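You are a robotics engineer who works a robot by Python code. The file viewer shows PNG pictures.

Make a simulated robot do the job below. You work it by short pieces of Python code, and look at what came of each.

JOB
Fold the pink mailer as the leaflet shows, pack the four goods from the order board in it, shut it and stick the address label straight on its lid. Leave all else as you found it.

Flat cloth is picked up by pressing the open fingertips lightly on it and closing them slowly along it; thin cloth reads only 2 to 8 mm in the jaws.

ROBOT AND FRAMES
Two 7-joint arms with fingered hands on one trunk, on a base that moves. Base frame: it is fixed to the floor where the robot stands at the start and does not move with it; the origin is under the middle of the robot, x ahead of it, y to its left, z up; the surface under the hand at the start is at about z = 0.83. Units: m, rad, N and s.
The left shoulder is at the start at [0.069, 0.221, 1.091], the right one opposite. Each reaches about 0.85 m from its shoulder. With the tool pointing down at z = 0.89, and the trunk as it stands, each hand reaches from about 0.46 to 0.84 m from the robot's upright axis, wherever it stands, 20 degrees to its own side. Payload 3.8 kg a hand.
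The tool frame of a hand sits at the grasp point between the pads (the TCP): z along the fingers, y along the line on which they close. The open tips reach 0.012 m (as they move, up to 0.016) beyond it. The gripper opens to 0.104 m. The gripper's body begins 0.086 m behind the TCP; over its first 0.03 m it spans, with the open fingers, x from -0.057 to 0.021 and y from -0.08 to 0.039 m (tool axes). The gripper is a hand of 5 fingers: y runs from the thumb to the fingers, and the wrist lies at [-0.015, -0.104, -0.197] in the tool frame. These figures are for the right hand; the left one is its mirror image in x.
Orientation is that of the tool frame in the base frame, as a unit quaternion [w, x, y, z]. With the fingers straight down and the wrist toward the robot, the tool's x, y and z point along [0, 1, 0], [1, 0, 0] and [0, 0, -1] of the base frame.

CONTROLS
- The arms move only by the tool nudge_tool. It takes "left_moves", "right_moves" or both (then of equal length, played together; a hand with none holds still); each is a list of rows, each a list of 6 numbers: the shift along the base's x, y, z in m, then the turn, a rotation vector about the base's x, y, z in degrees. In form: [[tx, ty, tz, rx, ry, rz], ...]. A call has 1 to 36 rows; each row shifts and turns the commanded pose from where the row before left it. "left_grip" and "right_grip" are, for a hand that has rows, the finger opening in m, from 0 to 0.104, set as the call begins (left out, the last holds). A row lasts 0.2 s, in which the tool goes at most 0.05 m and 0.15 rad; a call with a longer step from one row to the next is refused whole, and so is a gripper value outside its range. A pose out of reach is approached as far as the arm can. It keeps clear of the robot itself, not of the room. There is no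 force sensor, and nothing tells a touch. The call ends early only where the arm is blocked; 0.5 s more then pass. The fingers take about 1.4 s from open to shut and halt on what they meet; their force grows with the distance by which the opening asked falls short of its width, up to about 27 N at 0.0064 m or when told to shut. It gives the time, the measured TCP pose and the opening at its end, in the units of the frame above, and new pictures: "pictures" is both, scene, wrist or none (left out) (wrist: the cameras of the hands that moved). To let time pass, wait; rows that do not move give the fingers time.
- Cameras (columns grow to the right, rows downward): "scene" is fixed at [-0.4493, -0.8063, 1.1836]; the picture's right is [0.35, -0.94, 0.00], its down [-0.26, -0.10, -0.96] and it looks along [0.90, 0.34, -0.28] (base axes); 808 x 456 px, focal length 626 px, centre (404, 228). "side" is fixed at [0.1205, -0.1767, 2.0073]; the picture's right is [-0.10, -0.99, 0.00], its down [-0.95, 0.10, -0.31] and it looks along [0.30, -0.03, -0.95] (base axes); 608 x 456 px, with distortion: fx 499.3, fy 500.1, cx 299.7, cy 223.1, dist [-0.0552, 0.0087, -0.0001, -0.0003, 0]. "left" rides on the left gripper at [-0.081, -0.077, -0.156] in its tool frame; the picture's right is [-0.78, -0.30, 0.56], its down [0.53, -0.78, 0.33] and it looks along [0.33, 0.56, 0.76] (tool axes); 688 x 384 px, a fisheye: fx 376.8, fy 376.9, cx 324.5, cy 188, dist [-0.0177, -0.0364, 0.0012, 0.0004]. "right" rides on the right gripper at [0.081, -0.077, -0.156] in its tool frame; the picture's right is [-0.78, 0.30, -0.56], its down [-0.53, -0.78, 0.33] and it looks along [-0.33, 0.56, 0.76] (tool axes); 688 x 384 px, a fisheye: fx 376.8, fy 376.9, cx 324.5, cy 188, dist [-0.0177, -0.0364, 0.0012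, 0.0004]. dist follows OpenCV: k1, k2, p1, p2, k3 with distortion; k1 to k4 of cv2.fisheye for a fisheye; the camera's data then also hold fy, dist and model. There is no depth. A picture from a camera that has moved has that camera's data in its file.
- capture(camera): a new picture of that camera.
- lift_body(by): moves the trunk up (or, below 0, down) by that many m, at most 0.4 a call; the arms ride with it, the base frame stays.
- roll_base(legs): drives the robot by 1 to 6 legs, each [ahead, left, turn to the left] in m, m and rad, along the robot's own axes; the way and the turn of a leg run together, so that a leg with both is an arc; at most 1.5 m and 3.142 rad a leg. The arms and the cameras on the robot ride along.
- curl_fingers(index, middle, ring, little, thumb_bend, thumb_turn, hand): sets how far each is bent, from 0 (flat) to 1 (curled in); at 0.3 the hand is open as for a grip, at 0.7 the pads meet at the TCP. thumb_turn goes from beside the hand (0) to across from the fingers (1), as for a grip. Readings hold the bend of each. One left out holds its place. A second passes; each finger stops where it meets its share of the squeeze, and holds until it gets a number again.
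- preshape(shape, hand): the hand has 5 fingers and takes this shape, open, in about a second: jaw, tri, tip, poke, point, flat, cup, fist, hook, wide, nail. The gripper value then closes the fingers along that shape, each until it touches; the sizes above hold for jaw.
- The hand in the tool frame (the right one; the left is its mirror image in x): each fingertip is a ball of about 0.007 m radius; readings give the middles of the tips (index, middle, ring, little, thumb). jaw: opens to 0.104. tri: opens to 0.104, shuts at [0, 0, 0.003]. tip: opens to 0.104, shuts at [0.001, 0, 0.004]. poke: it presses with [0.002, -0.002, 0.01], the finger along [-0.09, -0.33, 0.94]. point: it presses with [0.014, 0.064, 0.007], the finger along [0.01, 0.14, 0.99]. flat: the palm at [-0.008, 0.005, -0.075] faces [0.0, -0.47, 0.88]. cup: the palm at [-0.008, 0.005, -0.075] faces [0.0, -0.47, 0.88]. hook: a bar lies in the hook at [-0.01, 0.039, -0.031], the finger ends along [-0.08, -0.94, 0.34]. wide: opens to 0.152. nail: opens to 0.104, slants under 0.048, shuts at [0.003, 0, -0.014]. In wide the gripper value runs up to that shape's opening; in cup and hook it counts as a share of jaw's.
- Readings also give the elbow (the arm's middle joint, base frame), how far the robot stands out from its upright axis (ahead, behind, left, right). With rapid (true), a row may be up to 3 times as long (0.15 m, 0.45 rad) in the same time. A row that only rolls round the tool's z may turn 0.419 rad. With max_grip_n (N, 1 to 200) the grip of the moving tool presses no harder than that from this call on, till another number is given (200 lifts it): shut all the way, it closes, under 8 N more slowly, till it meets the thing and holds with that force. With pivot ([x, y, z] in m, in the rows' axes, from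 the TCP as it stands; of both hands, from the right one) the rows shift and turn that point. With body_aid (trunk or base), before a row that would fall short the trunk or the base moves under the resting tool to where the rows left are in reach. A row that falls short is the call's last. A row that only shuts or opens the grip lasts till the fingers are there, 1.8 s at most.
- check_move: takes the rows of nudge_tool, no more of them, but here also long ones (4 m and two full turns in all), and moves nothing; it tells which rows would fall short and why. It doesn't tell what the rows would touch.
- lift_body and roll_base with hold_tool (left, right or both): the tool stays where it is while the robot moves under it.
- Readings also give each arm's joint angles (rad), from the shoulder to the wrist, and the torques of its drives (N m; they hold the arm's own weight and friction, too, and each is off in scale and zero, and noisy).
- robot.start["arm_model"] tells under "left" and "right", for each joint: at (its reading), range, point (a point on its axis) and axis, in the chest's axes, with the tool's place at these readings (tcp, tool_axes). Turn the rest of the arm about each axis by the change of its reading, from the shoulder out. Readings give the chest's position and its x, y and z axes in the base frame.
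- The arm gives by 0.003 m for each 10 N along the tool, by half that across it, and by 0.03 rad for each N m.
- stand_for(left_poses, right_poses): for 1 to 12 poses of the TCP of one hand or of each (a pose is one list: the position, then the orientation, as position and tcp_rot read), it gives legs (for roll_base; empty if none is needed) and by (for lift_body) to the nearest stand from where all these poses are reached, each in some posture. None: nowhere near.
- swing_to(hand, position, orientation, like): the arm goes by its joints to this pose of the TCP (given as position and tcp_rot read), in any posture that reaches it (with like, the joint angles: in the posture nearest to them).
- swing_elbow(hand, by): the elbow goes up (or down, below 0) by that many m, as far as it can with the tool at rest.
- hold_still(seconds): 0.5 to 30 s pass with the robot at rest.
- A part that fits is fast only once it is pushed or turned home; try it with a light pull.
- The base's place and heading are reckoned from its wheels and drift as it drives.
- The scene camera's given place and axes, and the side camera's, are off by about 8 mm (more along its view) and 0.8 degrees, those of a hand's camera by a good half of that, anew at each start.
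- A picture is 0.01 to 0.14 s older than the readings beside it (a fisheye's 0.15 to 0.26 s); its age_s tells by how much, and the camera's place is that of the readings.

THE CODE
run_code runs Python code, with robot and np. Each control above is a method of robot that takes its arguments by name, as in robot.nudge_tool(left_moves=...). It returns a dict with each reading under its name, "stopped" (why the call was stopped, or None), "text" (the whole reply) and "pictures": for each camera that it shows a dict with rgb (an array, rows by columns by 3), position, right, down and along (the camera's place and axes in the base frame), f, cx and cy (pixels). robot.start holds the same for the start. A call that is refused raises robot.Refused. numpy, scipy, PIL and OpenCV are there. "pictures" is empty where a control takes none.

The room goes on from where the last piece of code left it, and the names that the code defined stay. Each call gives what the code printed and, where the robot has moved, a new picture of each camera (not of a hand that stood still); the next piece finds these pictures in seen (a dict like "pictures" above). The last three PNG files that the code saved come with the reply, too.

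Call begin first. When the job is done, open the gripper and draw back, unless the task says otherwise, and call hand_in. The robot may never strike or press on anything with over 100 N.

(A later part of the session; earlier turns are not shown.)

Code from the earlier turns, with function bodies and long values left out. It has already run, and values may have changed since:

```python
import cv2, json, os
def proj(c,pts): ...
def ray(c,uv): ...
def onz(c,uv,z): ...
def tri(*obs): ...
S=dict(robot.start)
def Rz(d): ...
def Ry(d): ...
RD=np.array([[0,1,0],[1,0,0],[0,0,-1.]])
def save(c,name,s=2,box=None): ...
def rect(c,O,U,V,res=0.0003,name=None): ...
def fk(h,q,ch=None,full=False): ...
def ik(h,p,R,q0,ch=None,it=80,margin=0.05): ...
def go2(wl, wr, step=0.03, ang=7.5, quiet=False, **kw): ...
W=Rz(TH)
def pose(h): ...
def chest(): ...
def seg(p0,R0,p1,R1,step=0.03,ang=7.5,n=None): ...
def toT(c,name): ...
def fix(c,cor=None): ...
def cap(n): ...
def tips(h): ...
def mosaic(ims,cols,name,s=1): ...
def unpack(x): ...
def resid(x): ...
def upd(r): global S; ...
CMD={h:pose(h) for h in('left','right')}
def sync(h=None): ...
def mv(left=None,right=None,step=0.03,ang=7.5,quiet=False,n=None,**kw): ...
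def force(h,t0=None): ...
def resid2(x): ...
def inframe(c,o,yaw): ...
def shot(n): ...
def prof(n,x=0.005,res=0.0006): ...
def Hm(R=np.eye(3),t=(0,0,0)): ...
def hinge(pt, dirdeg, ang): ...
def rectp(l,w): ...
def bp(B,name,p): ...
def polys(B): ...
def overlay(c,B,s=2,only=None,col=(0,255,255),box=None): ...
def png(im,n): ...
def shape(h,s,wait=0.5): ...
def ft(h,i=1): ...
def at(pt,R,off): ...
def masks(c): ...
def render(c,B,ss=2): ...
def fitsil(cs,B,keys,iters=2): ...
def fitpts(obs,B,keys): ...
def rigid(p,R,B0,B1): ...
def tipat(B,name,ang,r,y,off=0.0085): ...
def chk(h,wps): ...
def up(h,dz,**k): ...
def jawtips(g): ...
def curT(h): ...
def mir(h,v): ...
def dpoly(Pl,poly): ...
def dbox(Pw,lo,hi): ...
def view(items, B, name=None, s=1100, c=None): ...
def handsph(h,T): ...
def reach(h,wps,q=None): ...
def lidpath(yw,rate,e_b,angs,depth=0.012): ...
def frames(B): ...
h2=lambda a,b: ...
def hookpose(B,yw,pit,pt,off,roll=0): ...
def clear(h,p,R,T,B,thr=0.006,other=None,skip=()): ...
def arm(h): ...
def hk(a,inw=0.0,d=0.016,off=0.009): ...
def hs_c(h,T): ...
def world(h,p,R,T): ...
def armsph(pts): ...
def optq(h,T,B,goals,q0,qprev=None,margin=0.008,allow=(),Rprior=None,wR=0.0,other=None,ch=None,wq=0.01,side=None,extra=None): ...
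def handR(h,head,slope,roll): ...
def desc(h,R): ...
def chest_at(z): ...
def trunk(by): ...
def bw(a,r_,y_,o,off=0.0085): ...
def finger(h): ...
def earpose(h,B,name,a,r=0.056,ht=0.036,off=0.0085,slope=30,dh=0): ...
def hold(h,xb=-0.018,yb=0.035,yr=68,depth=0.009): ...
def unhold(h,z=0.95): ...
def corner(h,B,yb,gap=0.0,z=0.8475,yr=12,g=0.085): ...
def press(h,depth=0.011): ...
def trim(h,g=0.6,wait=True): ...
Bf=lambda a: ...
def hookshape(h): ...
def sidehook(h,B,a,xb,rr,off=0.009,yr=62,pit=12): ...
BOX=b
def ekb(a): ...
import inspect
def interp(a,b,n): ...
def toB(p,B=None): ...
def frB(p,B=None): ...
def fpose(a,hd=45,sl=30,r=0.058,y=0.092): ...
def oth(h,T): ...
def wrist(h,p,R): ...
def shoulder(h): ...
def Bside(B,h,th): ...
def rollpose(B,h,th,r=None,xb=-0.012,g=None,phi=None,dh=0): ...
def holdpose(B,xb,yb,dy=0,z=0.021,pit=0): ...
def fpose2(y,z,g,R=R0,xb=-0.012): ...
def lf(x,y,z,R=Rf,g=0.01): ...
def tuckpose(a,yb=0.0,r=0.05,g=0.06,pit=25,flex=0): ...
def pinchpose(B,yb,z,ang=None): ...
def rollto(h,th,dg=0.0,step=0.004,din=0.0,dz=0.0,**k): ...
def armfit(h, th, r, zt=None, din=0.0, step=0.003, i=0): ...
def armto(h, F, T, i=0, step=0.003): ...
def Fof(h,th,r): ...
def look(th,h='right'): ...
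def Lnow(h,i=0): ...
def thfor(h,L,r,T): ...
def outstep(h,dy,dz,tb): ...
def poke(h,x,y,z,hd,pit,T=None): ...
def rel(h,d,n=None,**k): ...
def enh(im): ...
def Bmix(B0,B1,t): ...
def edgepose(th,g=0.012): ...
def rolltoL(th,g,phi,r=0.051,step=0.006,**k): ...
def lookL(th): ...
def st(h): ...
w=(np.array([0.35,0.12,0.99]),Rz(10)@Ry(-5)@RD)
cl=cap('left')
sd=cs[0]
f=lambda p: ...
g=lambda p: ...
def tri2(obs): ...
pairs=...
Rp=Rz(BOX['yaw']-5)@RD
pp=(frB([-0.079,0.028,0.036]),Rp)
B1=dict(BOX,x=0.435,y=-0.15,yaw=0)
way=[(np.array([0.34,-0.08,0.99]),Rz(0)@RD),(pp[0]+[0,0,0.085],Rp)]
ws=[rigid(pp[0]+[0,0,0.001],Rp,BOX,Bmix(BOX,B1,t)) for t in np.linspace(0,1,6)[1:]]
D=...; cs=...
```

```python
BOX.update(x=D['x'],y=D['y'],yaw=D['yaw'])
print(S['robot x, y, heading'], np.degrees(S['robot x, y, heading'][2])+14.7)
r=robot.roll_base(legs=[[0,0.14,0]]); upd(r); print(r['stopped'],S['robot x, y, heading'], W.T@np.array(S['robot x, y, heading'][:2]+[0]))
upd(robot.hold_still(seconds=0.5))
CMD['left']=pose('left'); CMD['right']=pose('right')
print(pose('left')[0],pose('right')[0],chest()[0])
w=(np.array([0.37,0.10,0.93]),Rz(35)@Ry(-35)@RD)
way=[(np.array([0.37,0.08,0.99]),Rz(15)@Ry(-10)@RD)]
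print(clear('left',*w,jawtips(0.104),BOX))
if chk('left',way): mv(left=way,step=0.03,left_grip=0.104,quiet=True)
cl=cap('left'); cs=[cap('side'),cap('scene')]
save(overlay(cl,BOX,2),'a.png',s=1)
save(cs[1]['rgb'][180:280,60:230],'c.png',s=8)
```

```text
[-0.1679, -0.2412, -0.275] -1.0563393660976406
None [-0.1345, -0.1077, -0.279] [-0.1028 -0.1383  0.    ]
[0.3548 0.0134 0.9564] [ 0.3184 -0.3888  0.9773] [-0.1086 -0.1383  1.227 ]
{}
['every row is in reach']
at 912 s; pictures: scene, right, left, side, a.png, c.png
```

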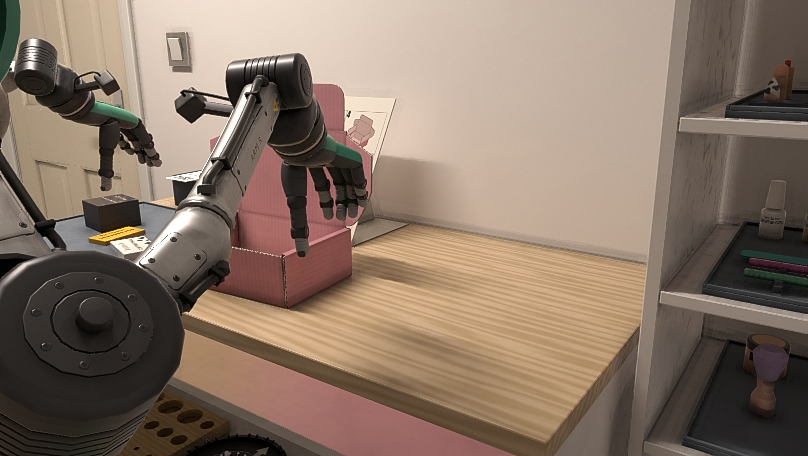

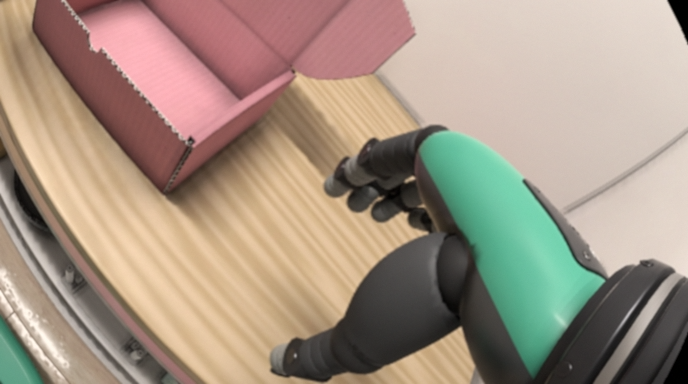

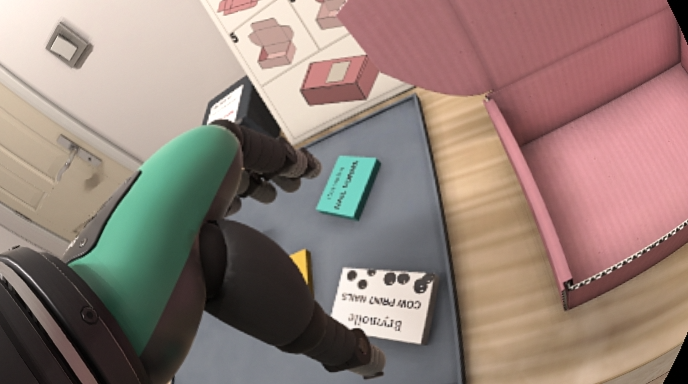

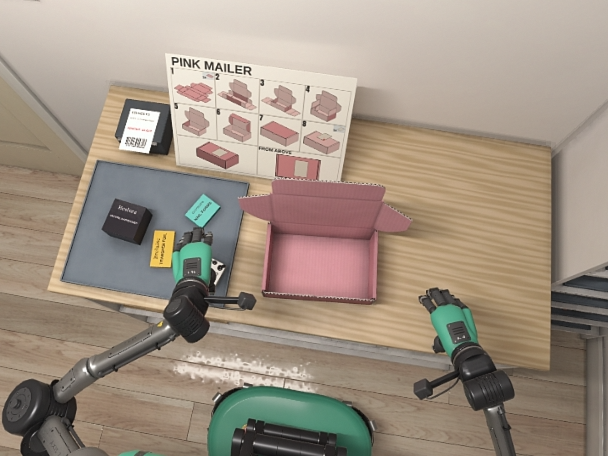

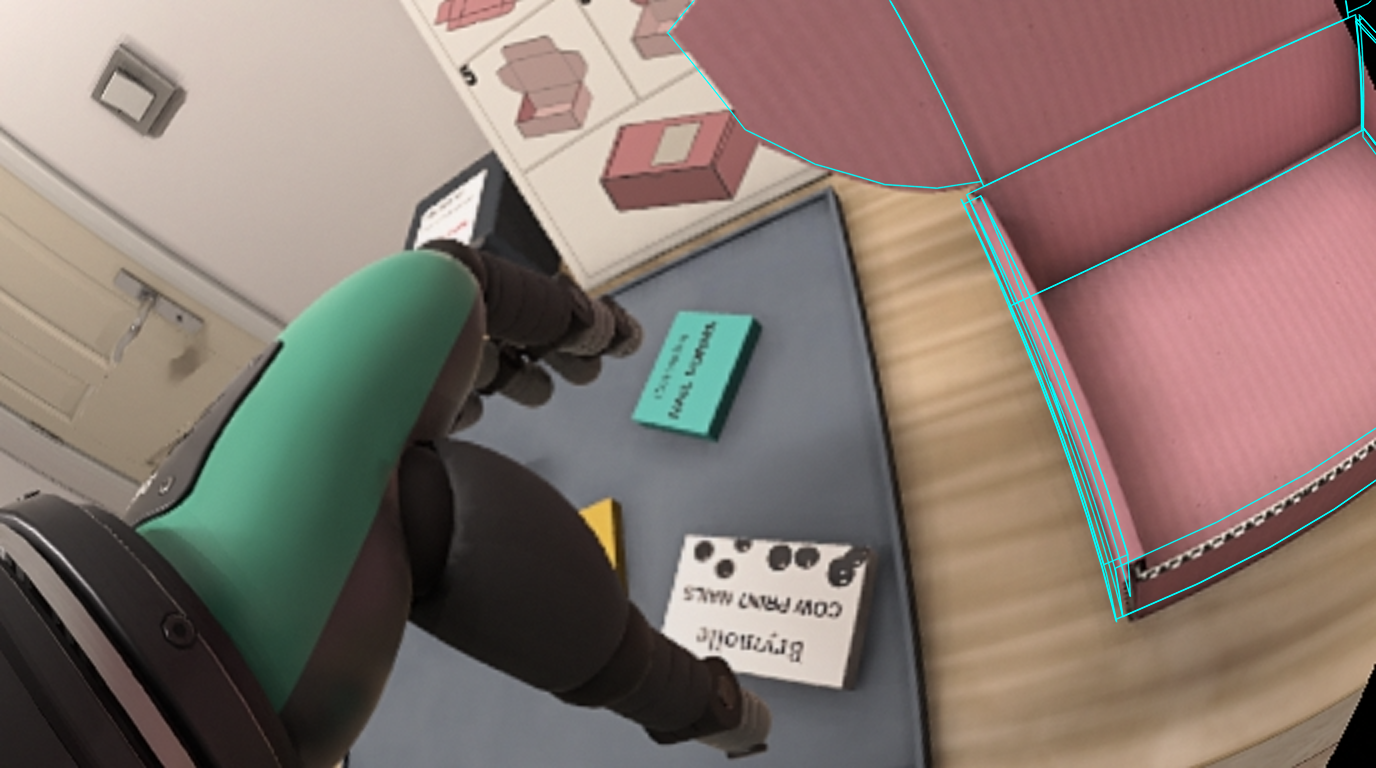

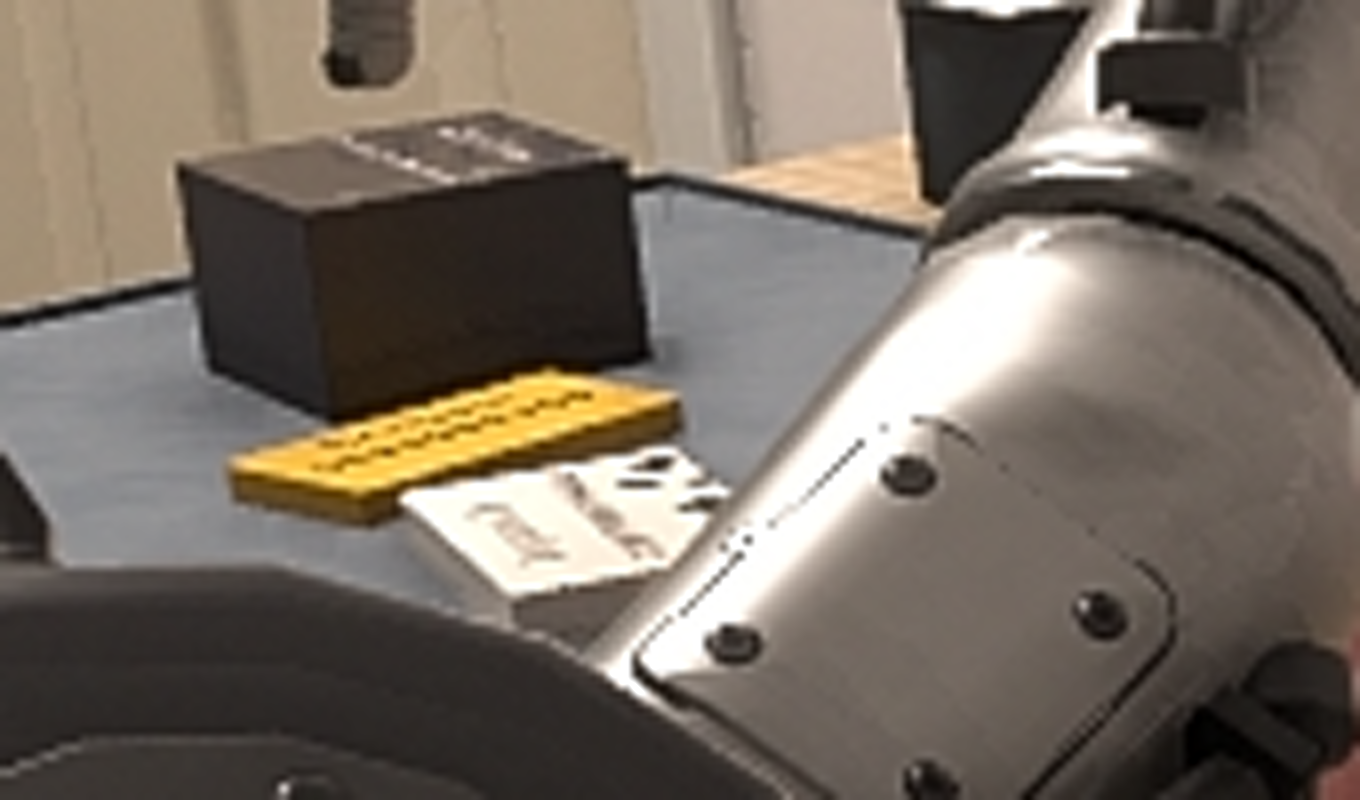

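```python
sc=cs[1]; sd=cs[0]
h=lambda p:((p[0]+0.5)/8-0.5+60,(p[1]+0.5)/8-0.5+180)
pairs={'black':[((422,721),(495,110)),((532,748),(628,161)),((484,870),(308,216)),((370,836),(178,165))],
'blackbot':[((556,782),(652,358)),((511,890),(330,420))],
'yellow':[((561,839),(548,370)),((637,839),(682,395)),((624,972),(360,490)),((546,970),(228,462))],
'white':[((696,902),(675,445)),((779,1048),(510,598)),((652,982),(402,492))]}
for k,v in pairs.items():
    for a,b in v:
        x,e=tri2([(sd,f(a)),(sc,h(b))]); print(k,np.round(x,4),round(e,4))
def rectof(px,z):
    P=np.array([onz(sd,f(a),z) for a in px]); c=P.mean(0)
    e1=((P[1]-P[0])+(P[2]-P[3]))/2; e2=((P[3]-P[0])+(P[2]-P[1]))/2
    return dict(c=c,l1=np.linalg.norm(e1),a1=np.degrees(np.arctan2(e1[1],e1[0])),l2=np.linalg.norm(e2),a2=np.degrees(np.arctan2(e2[1],e2[0])))
PX={'black':[(422,721),(532,748),(484,870),(370,836)],'yellow':[(561,839),(637,839),(624,972),(546,970)],'teal':[(741,706),(803,753),(733,828),(672,782)],'white':[(696,902),(820,970),(779,1048),(652,982)]}
for k,z in (('black',0.889),('yellow',0.844),('teal',0.847),('white',0.853)): print(k,{a:np.round(b,4) for a,b in rectof(PX[k],z).items()})
```

```text
black [0.5105 0.3614 0.8934] 0.0003
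black [0.5024 0.286  0.891 ] 0.0019
black [0.4184 0.295  0.8923] 0.0002
black [0.4293 0.3742 0.8926] 0.0004
blackbot [0.4982 0.2825 0.8393] 0.0004
blackbot [0.4182 0.2944 0.8402] 0.0015
yellow [0.458  0.2659 0.8479] 0.0007
yellow [0.4644 0.216  0.848 ] 0.0009
yellow [0.3738 0.204  0.8488] 0.0014
yellow [0.3687 0.2545 0.8481] 0.0002
white [0.4281 0.1657 0.8522] 0.0005
white [0.3408 0.0924 0.8519] 0.0003
white [0.3705 0.1827 0.8526] 0.0002
Traceback (most recent call last):
  File "code183", line 15, in <module>
    for k,z in (('black',0.889),('yellow',0.844),('teal',0.847),('white',0.853)): print(k,{a:np.round(b,4) for a,b in rectof(PX[k],z).items()})
                                                                                                                      ~~~~~~^^^^^^^^^
  File "code183", line 13, in rectof
    return dict(c=c,l1=np.linalg.norm(e1),a1=np.degrees(np.arctan2(e1[1],e1[0])),l2=np.linalg.norm(e2),a2=np.degrees(np.arctan2(e2[1],e2[0])))
                                                                   ~~^^^
IndexError: index 1 is out of bounds for axis 0 with size 1
at 912 s; pictures: none, as the robot has not moved
```

```python
def rectof(px,z):
    P=np.array([np.ravel(onz(sd,f(a),z)) for a in px]); c=P.mean(0)
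    e1=((P[1]-P[0])+(P[2]-P[3]))/2; e2=((P[3]-P[0])+(P[2]-P[1]))/2
    return dict(c=c,l1=np.linalg.norm(e1),a1=np.degrees(np.arctan2(e1[1],e1[0])),l2=np.linalg.norm(e2),a2=np.degrees(np.arctan2(e2[1],e2[0])))
def tri2(obs):
    A=np.zeros((3,3)); b=np.zeros(3); L=[]
    for c,px in obs:
        o=np.array(c['position']); d=np.ravel(onz(c,px,o[2]-0.3))-o; d/=np.linalg.norm(d); M=np.eye(3)-np.outer(d,d); A+=M; b+=M@o; L.append((o,M))
    x=np.linalg.solve(A,b); return x,max(np.linalg.norm(M@(x-o)) for o,M in L)
G={}
for k,z in (('black',0.892),('yellow',0.848),('teal',0.850),('white',0.852)):
    G[k]=rectof(PX[k],z); print(k,{a:np.round(b,4).tolist() for a,b in G[k].items()})
# hand-frame check with the left camera
for k,z,pts in (('teal',0.850,[(679,311),(752,316),(707,434),(632,419)]),('white',0.852,[(686,535),(869,545),(841,688)])):
    for a,b in zip(PX[k],pts): print(k,np.round(np.ravel(onz(cl,g(b),z))-np.ravel(onz(sd,f(a),z)),4))
```

```text
black {'c': [0.4656, 0.3291, 0.892], 'l1': 0.0788, 'a1': -96.6255, 'l2': 0.0846, 'a2': 172.1172}
yellow {'c': [0.4166, 0.235, 0.848], 'l1': 0.0514, 'a1': -81.9391, 'l2': 0.0902, 'a2': -172.4934}
teal {'c': [0.5246, 0.1592, 0.85], 'l1': 0.0549, 'a1': -118.5604, 'l2': 0.0695, 'a2': 149.5735}
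white {'c': [0.3837, 0.1293, 0.852], 'l1': 0.0953, 'a1': -108.9807, 'l2': 0.058, 'a2': 163.5027}
teal [ 0.0048  0.0007 -0.    ]
teal [ 0.0058  0.002  -0.    ]
teal [ 0.0022 -0.0025 -0.    ]
teal [ 0.0028 -0.0013 -0.    ]
white [ 0.0029 -0.0032  0.    ]
white [ 0.0072 -0.0044  0.    ]
white [ 0.0035 -0.0028  0.    ]
at 912 s; pictures: none, as the robot has not moved
```

```python
DR=np.array([0.003,-0.003,0])
if '_cap0' not in globals(): _cap0=cap
def cap(n):
    c=_cap0(n)
    if n in ('side','scene'):
        c=dict(c); c['position']=np.array(c['position'])+DR
    return c
for k in G: G[k]['c']=G[k]['c']+DR
BOX['x']+=DR[0]; BOX['y']+=DR[1]
def outline(c,k,im,s):
    gk=G[k]; e1=Rz(gk['a1'])[:,0]*gk['l1']/2; e2=Rz(gk['a2'])[:,0]*gk['l2']/2
    P=np.array([gk['c']+a*e1+b*e2 for a,b in ((1,1),(1,-1),(-1,-1),(-1,1))])
    uv=(np.array(proj(c,P))[:,:2]+0.5)*s-0.5
    cv2.polylines(im,[np.round(uv).astype(np.int32)],True,(0,255,0),1,cv2.LINE_AA)
def showgoods(c,name='a.png',s=2,keys=None):
    im=cv2.resize(c['rgb'],None,fx=s,fy=s,interpolation=cv2.INTER_CUBIC)
    for k in (keys or G): outline(c,k,im,s)
    png(im,name)
def gpose(k,head,z,off=0.005):
    R=Rz(head)@RD
    c=G[k]['c'].copy(); c[2]=z
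    return c-Rz(head)[:,1]*off,R
pb=gpose('black',-7.3,0.868)
way=[(pb[0]+[-0.02,-0.03,0.10],pb[1]),(pb[0]+[0,0,0.05],pb[1])]
if chk('left',way+[pb]):
    mv(left=way,step=0.03,quiet=True); trim('left')
    showgoods(cap('left'))
```

```text
['every row is in reach']
at 915 s; pictures: scene, left, side, a.png
```

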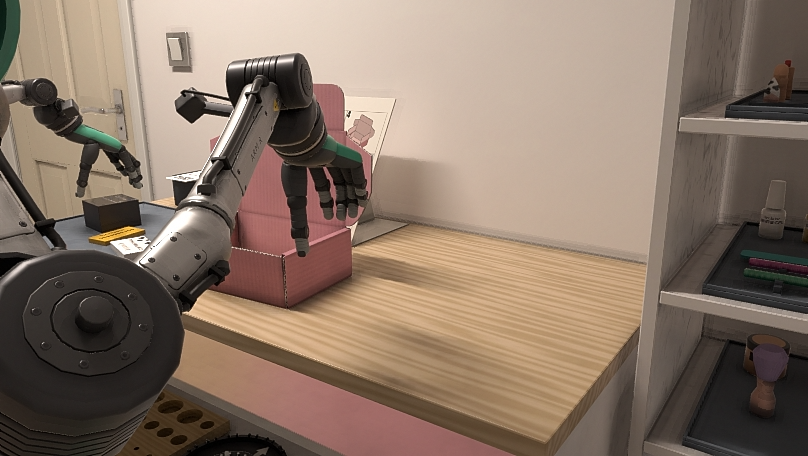

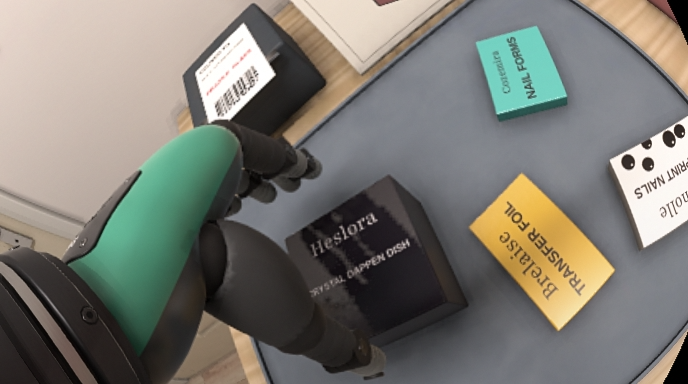

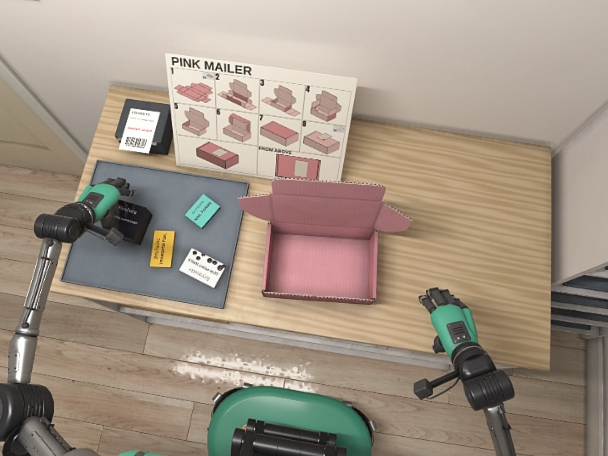

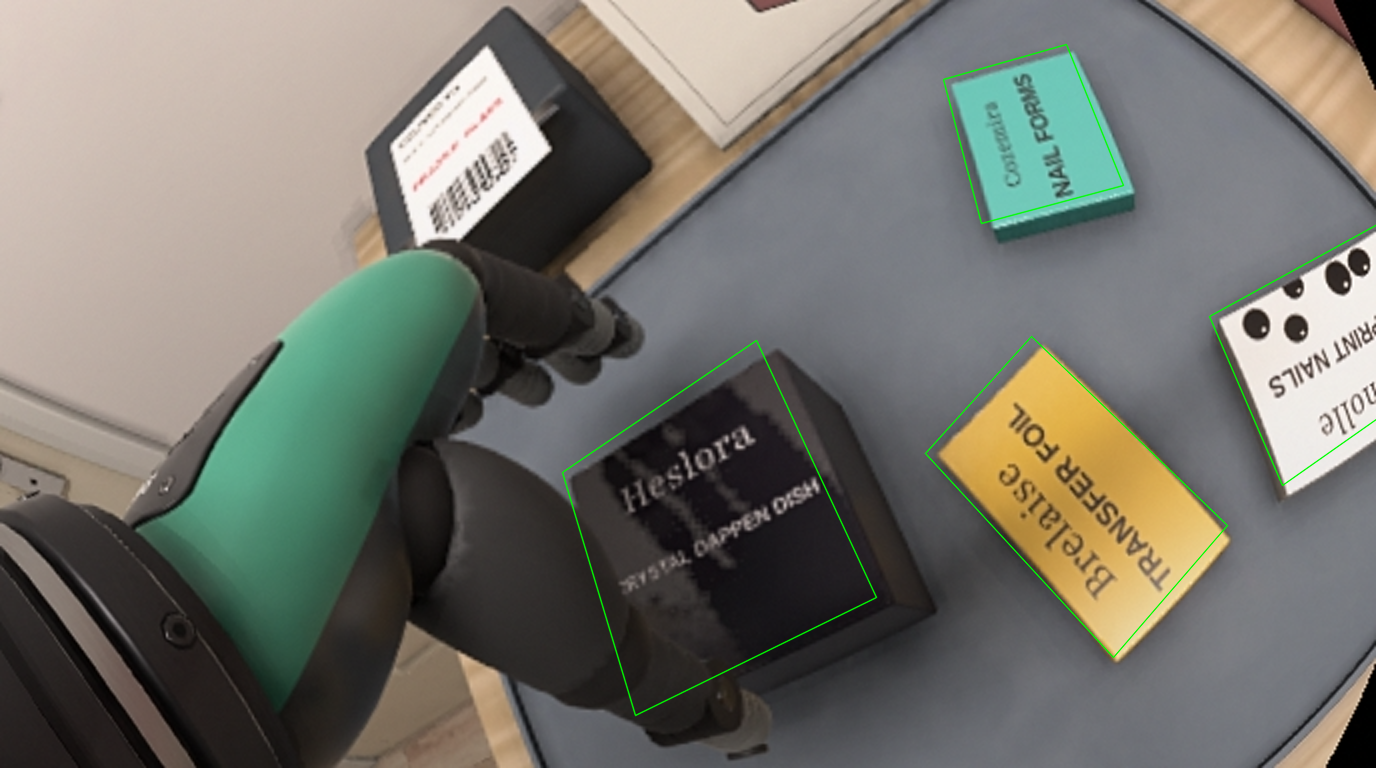

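```python
cl=cap('left'); sd=cap('side')
obs={'black':[((532,748),(778,350)),((484,870),(893,602)),((422,721),(572,477))],
'yellow':[((637,839),(1042,347)),((561,839),(937,456)),((624,972),(1231,539)),((546,970),(1117,662))],
'teal':[((741,706),(1072,53)),((672,782),(993,230))],'white':[((696,902),(1219,319)),((652,982),(1287,495))]}
obs['teal']=[((741,706),(951,84)),((803,753),(1072,53)),((733,828),(1133,193)),((672,782),(993,230))]
for k,v in obs.items():
    z=G[k]['c'][2]; ds=[]
    for a,b in v:
        ds.append(np.ravel(onz(cl,g(b),z))-np.ravel(onz(sd,f(a),z)))
    print(k,np.round(np.mean(ds,0),4),np.round(np.std(ds,0),4), np.round(np.mean([tri2([(sd,f(a)),(cl,g(b))])[0][2] for a,b in v]),4))
    G[k]['d']=np.mean(ds,0)
```

```text
black [-0.005  -0.0029  0.    ] [0.0026 0.0008 0.    ] 0.8905
yellow [-0.0037 -0.0004  0.    ] [0.0013 0.0014 0.    ] 0.8496
teal [-0.0049  0.0001  0.    ] [0.0002 0.0014 0.    ] 0.8479
white [-0.0035 -0.0007  0.    ] [0.0005 0.001  0.    ] 0.854
at 915 s; pictures: none, as the robot has not moved
```

```python
for k in G: G[k]['c']=G[k]['c']+G[k]['d']*0.9
DR=np.array([0.0,-0.003,0]); BOX['x']-=0.003
pb=gpose('black',-7.3,0.866)
mv(left=[(pb[0]+[0,0,0.045],pb[1]),pb],step=0.012,quiet=True)
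print(pose('left')[0]-pb[0])
t0l=np.array(S['left_joint torques'])
mv(left=[CMD['left']],left_grip=0.0,max_grip_n=16,quiet=True)
upd(robot.hold_still(seconds=0.8))
print(S['left_finger_gap'],S['left_bend'],np.round([ft('left',i) for i in range(5)],4).tolist(),force('left',t0l))
c0=cap('left')
rel('left',[0,0,0.02])
print(S['left_finger_gap'],force('left',t0l))
c1=cap('left')
mosaic([c0['rgb'][100:384,220:560],c1['rgb'][100:384,220:560]],2,'a.png',s=2)
```

```text
[0.0017 0.002  0.0006]
0.0882 [0.32, 0.41, 0.41, 0.39, 0.36, 0.98] [[-0.006, 0.0558, 0.0038], [0.0108, 0.0449, 0.0031], [0.0271, 0.0452, 0.0004], [0.0424, 0.0482, -0.0149], [-0.0001, -0.0542, 0.003]] [ 0.5626 -0.0765 -1.0033]
0.0868 [-1.005  -0.0414 -5.9691]
at 920 s; pictures: scene, left, side, a.png
```

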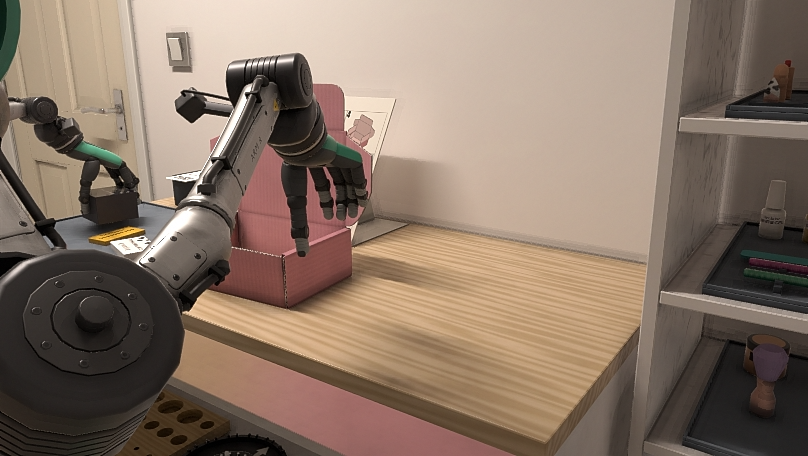

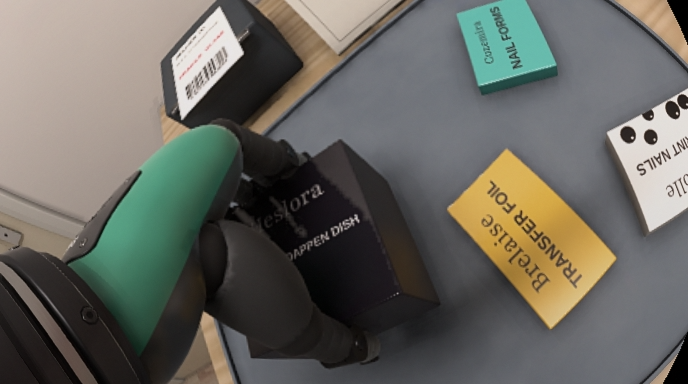

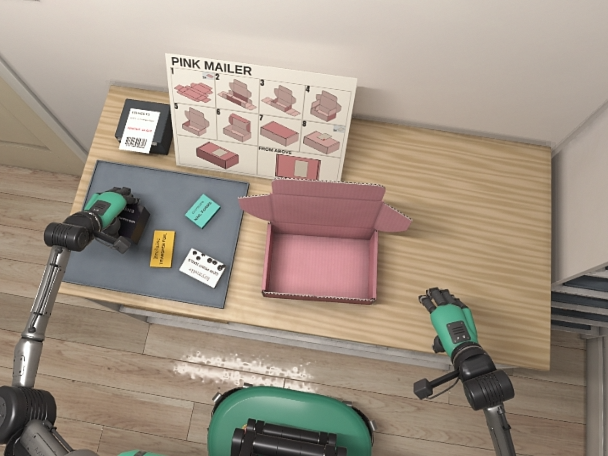

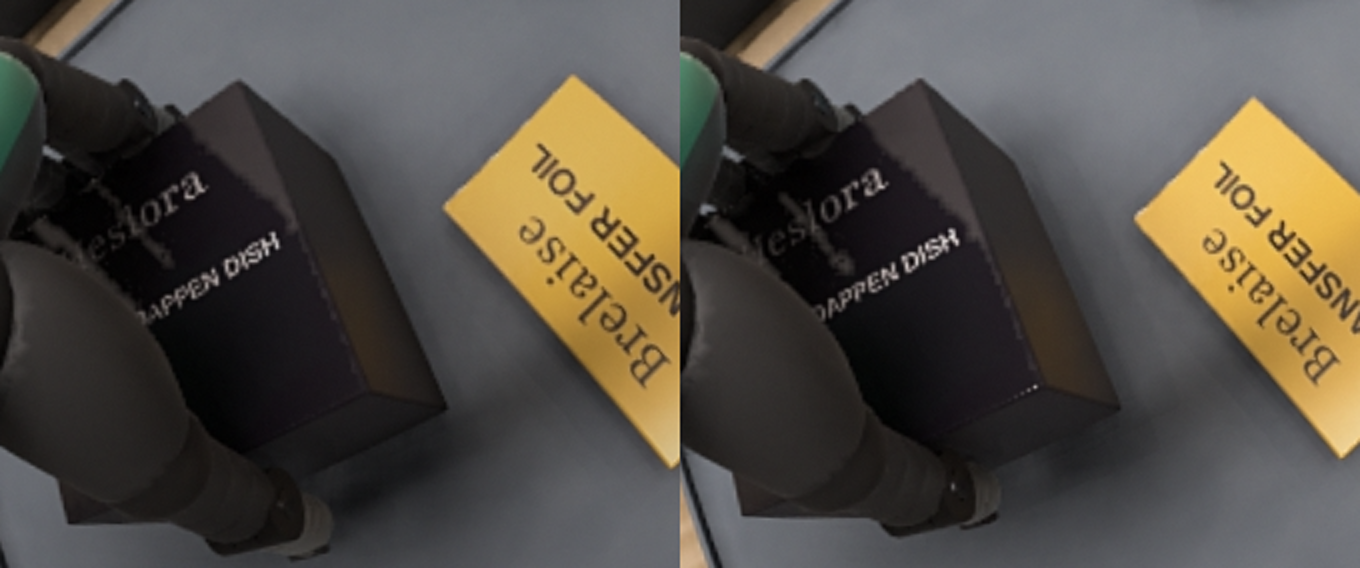

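```python
ex=Rz(BOX['yaw'])[:,0]; ey=Rz(BOX['yaw'])[:,1]
p,R=CMD['left']
Rb=Rz(BOX['yaw'])@RD
def inbox(xb,yb,z,off=0.005,R=None): return (frB([xb,yb-off,z]),Rb if R is None else R)
way=[(np.array([p[0],p[1],0.965]),R),inbox(-0.035,0.22,0.135),inbox(-0.03,0.0,0.135),inbox(-0.004,-0.048,0.128)]
print([clear('left',*w,jawtips(0.09),BOX,thr=0.008) for a,b in zip([CMD['left']]+way[:-1],way) for w in interp(a,b,3)], clear('left',*inbox(-0.002,-0.048,0.031),jawtips(0.1),BOX))
if chk('left',way+[inbox(-0.002,-0.048,0.031)]):
    mv(left=way,step=0.02,quiet=True); trim('left')
    print(S['left_finger_gap'])
    cl=cap('left'); save(overlay(cl,BOX,2),'a.png',s=1)
```

```text
[{'index_tip/goodsB': -7, 'middle_tip/goodsB': -7, 'ring_tip/goodsB': -5, 'thumb_tip/goodsB': 2}, {}, {}, {}, {}, {}, {}, {}, {}, {}, {}, {}] {'middle/back': 4}
['every row is in reach']
0.0858
at 928 s; pictures: scene, left, side, a.png
```

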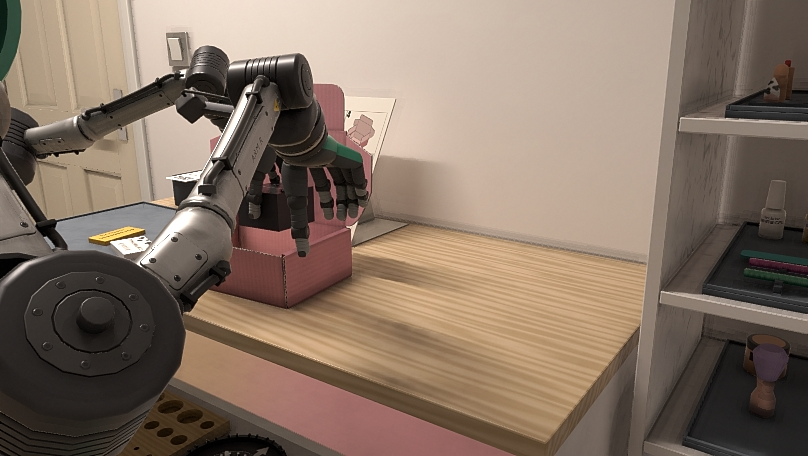

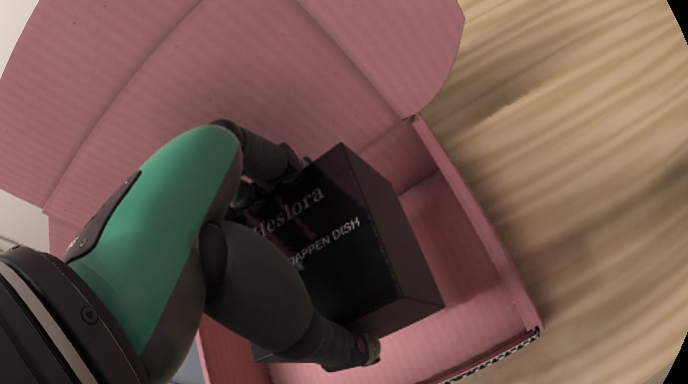

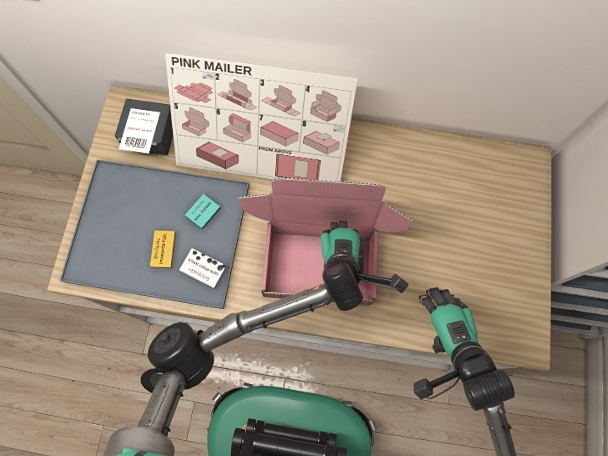

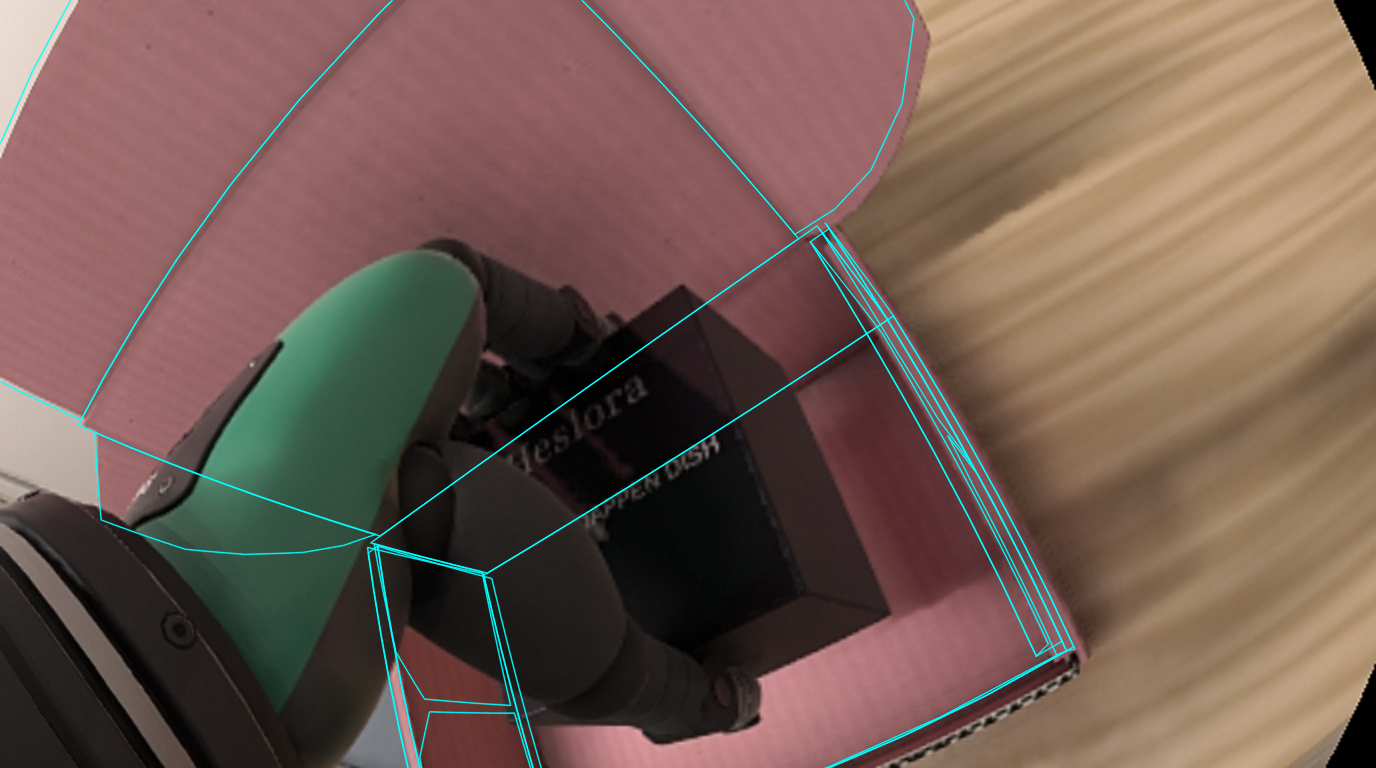

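```python
mv(left=[inbox(-0.006,-0.050,0.09),inbox(-0.006,-0.050,0.040)],step=0.01,quiet=True)
t0l=np.array(S['left_joint torques'])
for k in range(5):
    rel('left',[0,0,-0.003],n=2)
    fz=force('left',t0l); print(np.round(toB(pose('left')[0]),4),np.round(fz,1))
    if fz[2]>4.5: break
cl=cap('left'); save(overlay(cl,BOX,2,only=['floor']),'a.png',s=1)
```

```text
[-0.0057 -0.0534  0.0377] [-0.1  0.8  0.4]
[-0.0051 -0.0533  0.0346] [-0.7  3.9  2.3]
[-0.0064 -0.0548  0.0332] [-2.3  1.9  7.8]
at 932 s; pictures: scene, left, side, a.png
```

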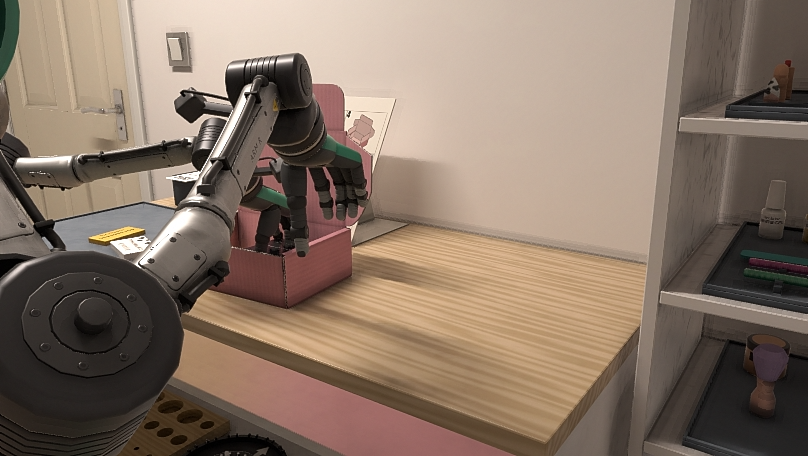

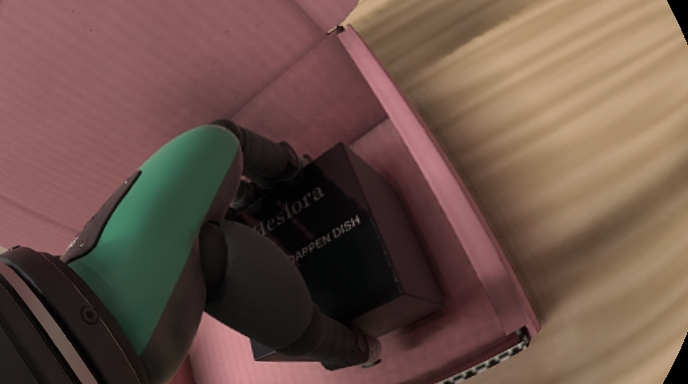

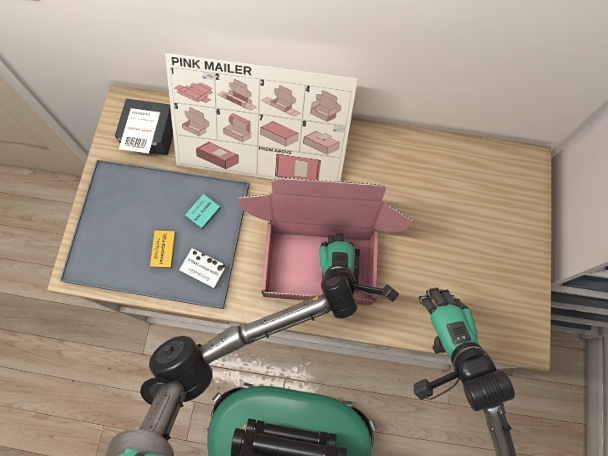

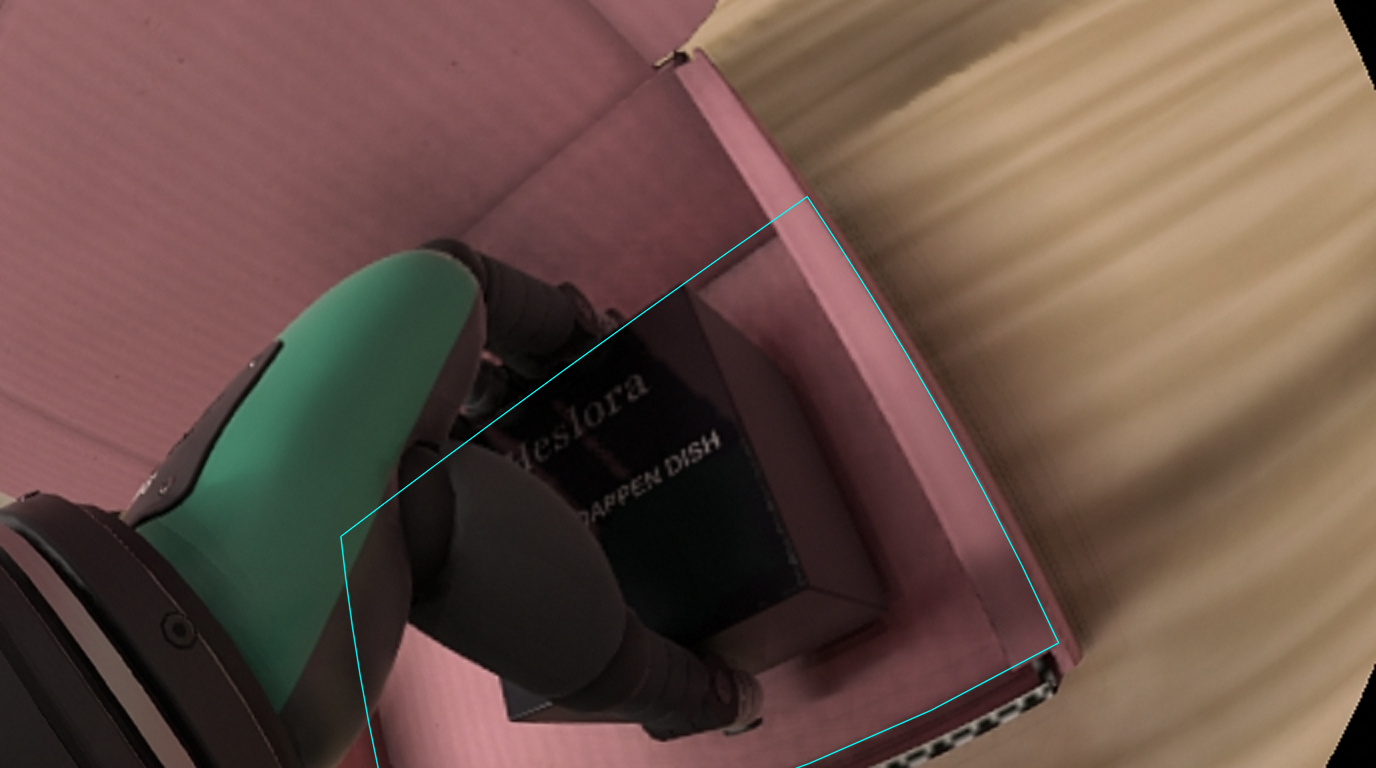

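```python
mv(left=[CMD['left']],left_grip=0.0,max_grip_n=6,quiet=True)
rel('left',[0,0,-0.002],n=2)
print(np.round(toB(pose('left')[0]),4),np.round(force('left',t0l),1))
c0=cap('left')
mv(left=[CMD['left']],left_grip=0.0,max_grip_n=2,quiet=True)
rel('left',[0,0,-0.001],n=2)
mv(left=[CMD['left']],left_grip=0.102,max_grip_n=12,quiet=True)
upd(robot.hold_still(seconds=0.5))
c1=cap('left')
p,R=CMD['left']
mv(left=[(p+[0,0,0.10]-ex*0.003,R)],step=0.012,quiet=True)
mosaic([enh(c['rgb'][100:384,220:560]) for c in (c0,c1)],2,'a.png',s=2)
pw=gpose('white',-17.7,0.852)
way=[inbox(-0.035,0.05,0.135),(pw[0]+[0,0.0,0.11],pw[1]),(pw[0]+[0,0,0.04],pw[1])]
if chk('left',way):
    mv(left=way,step=0.025,left_grip=0.082,quiet=True); trim('left')
    cl=cap('left'); showgoods(cl,'b.png',keys=['white','yellow','teal'])
```

```text
[-0.0049 -0.0552  0.0338] [1.5 1.2 9.1]
['every row is in reach']
at 944 s; pictures: scene, left, side, a.png, b.png
```

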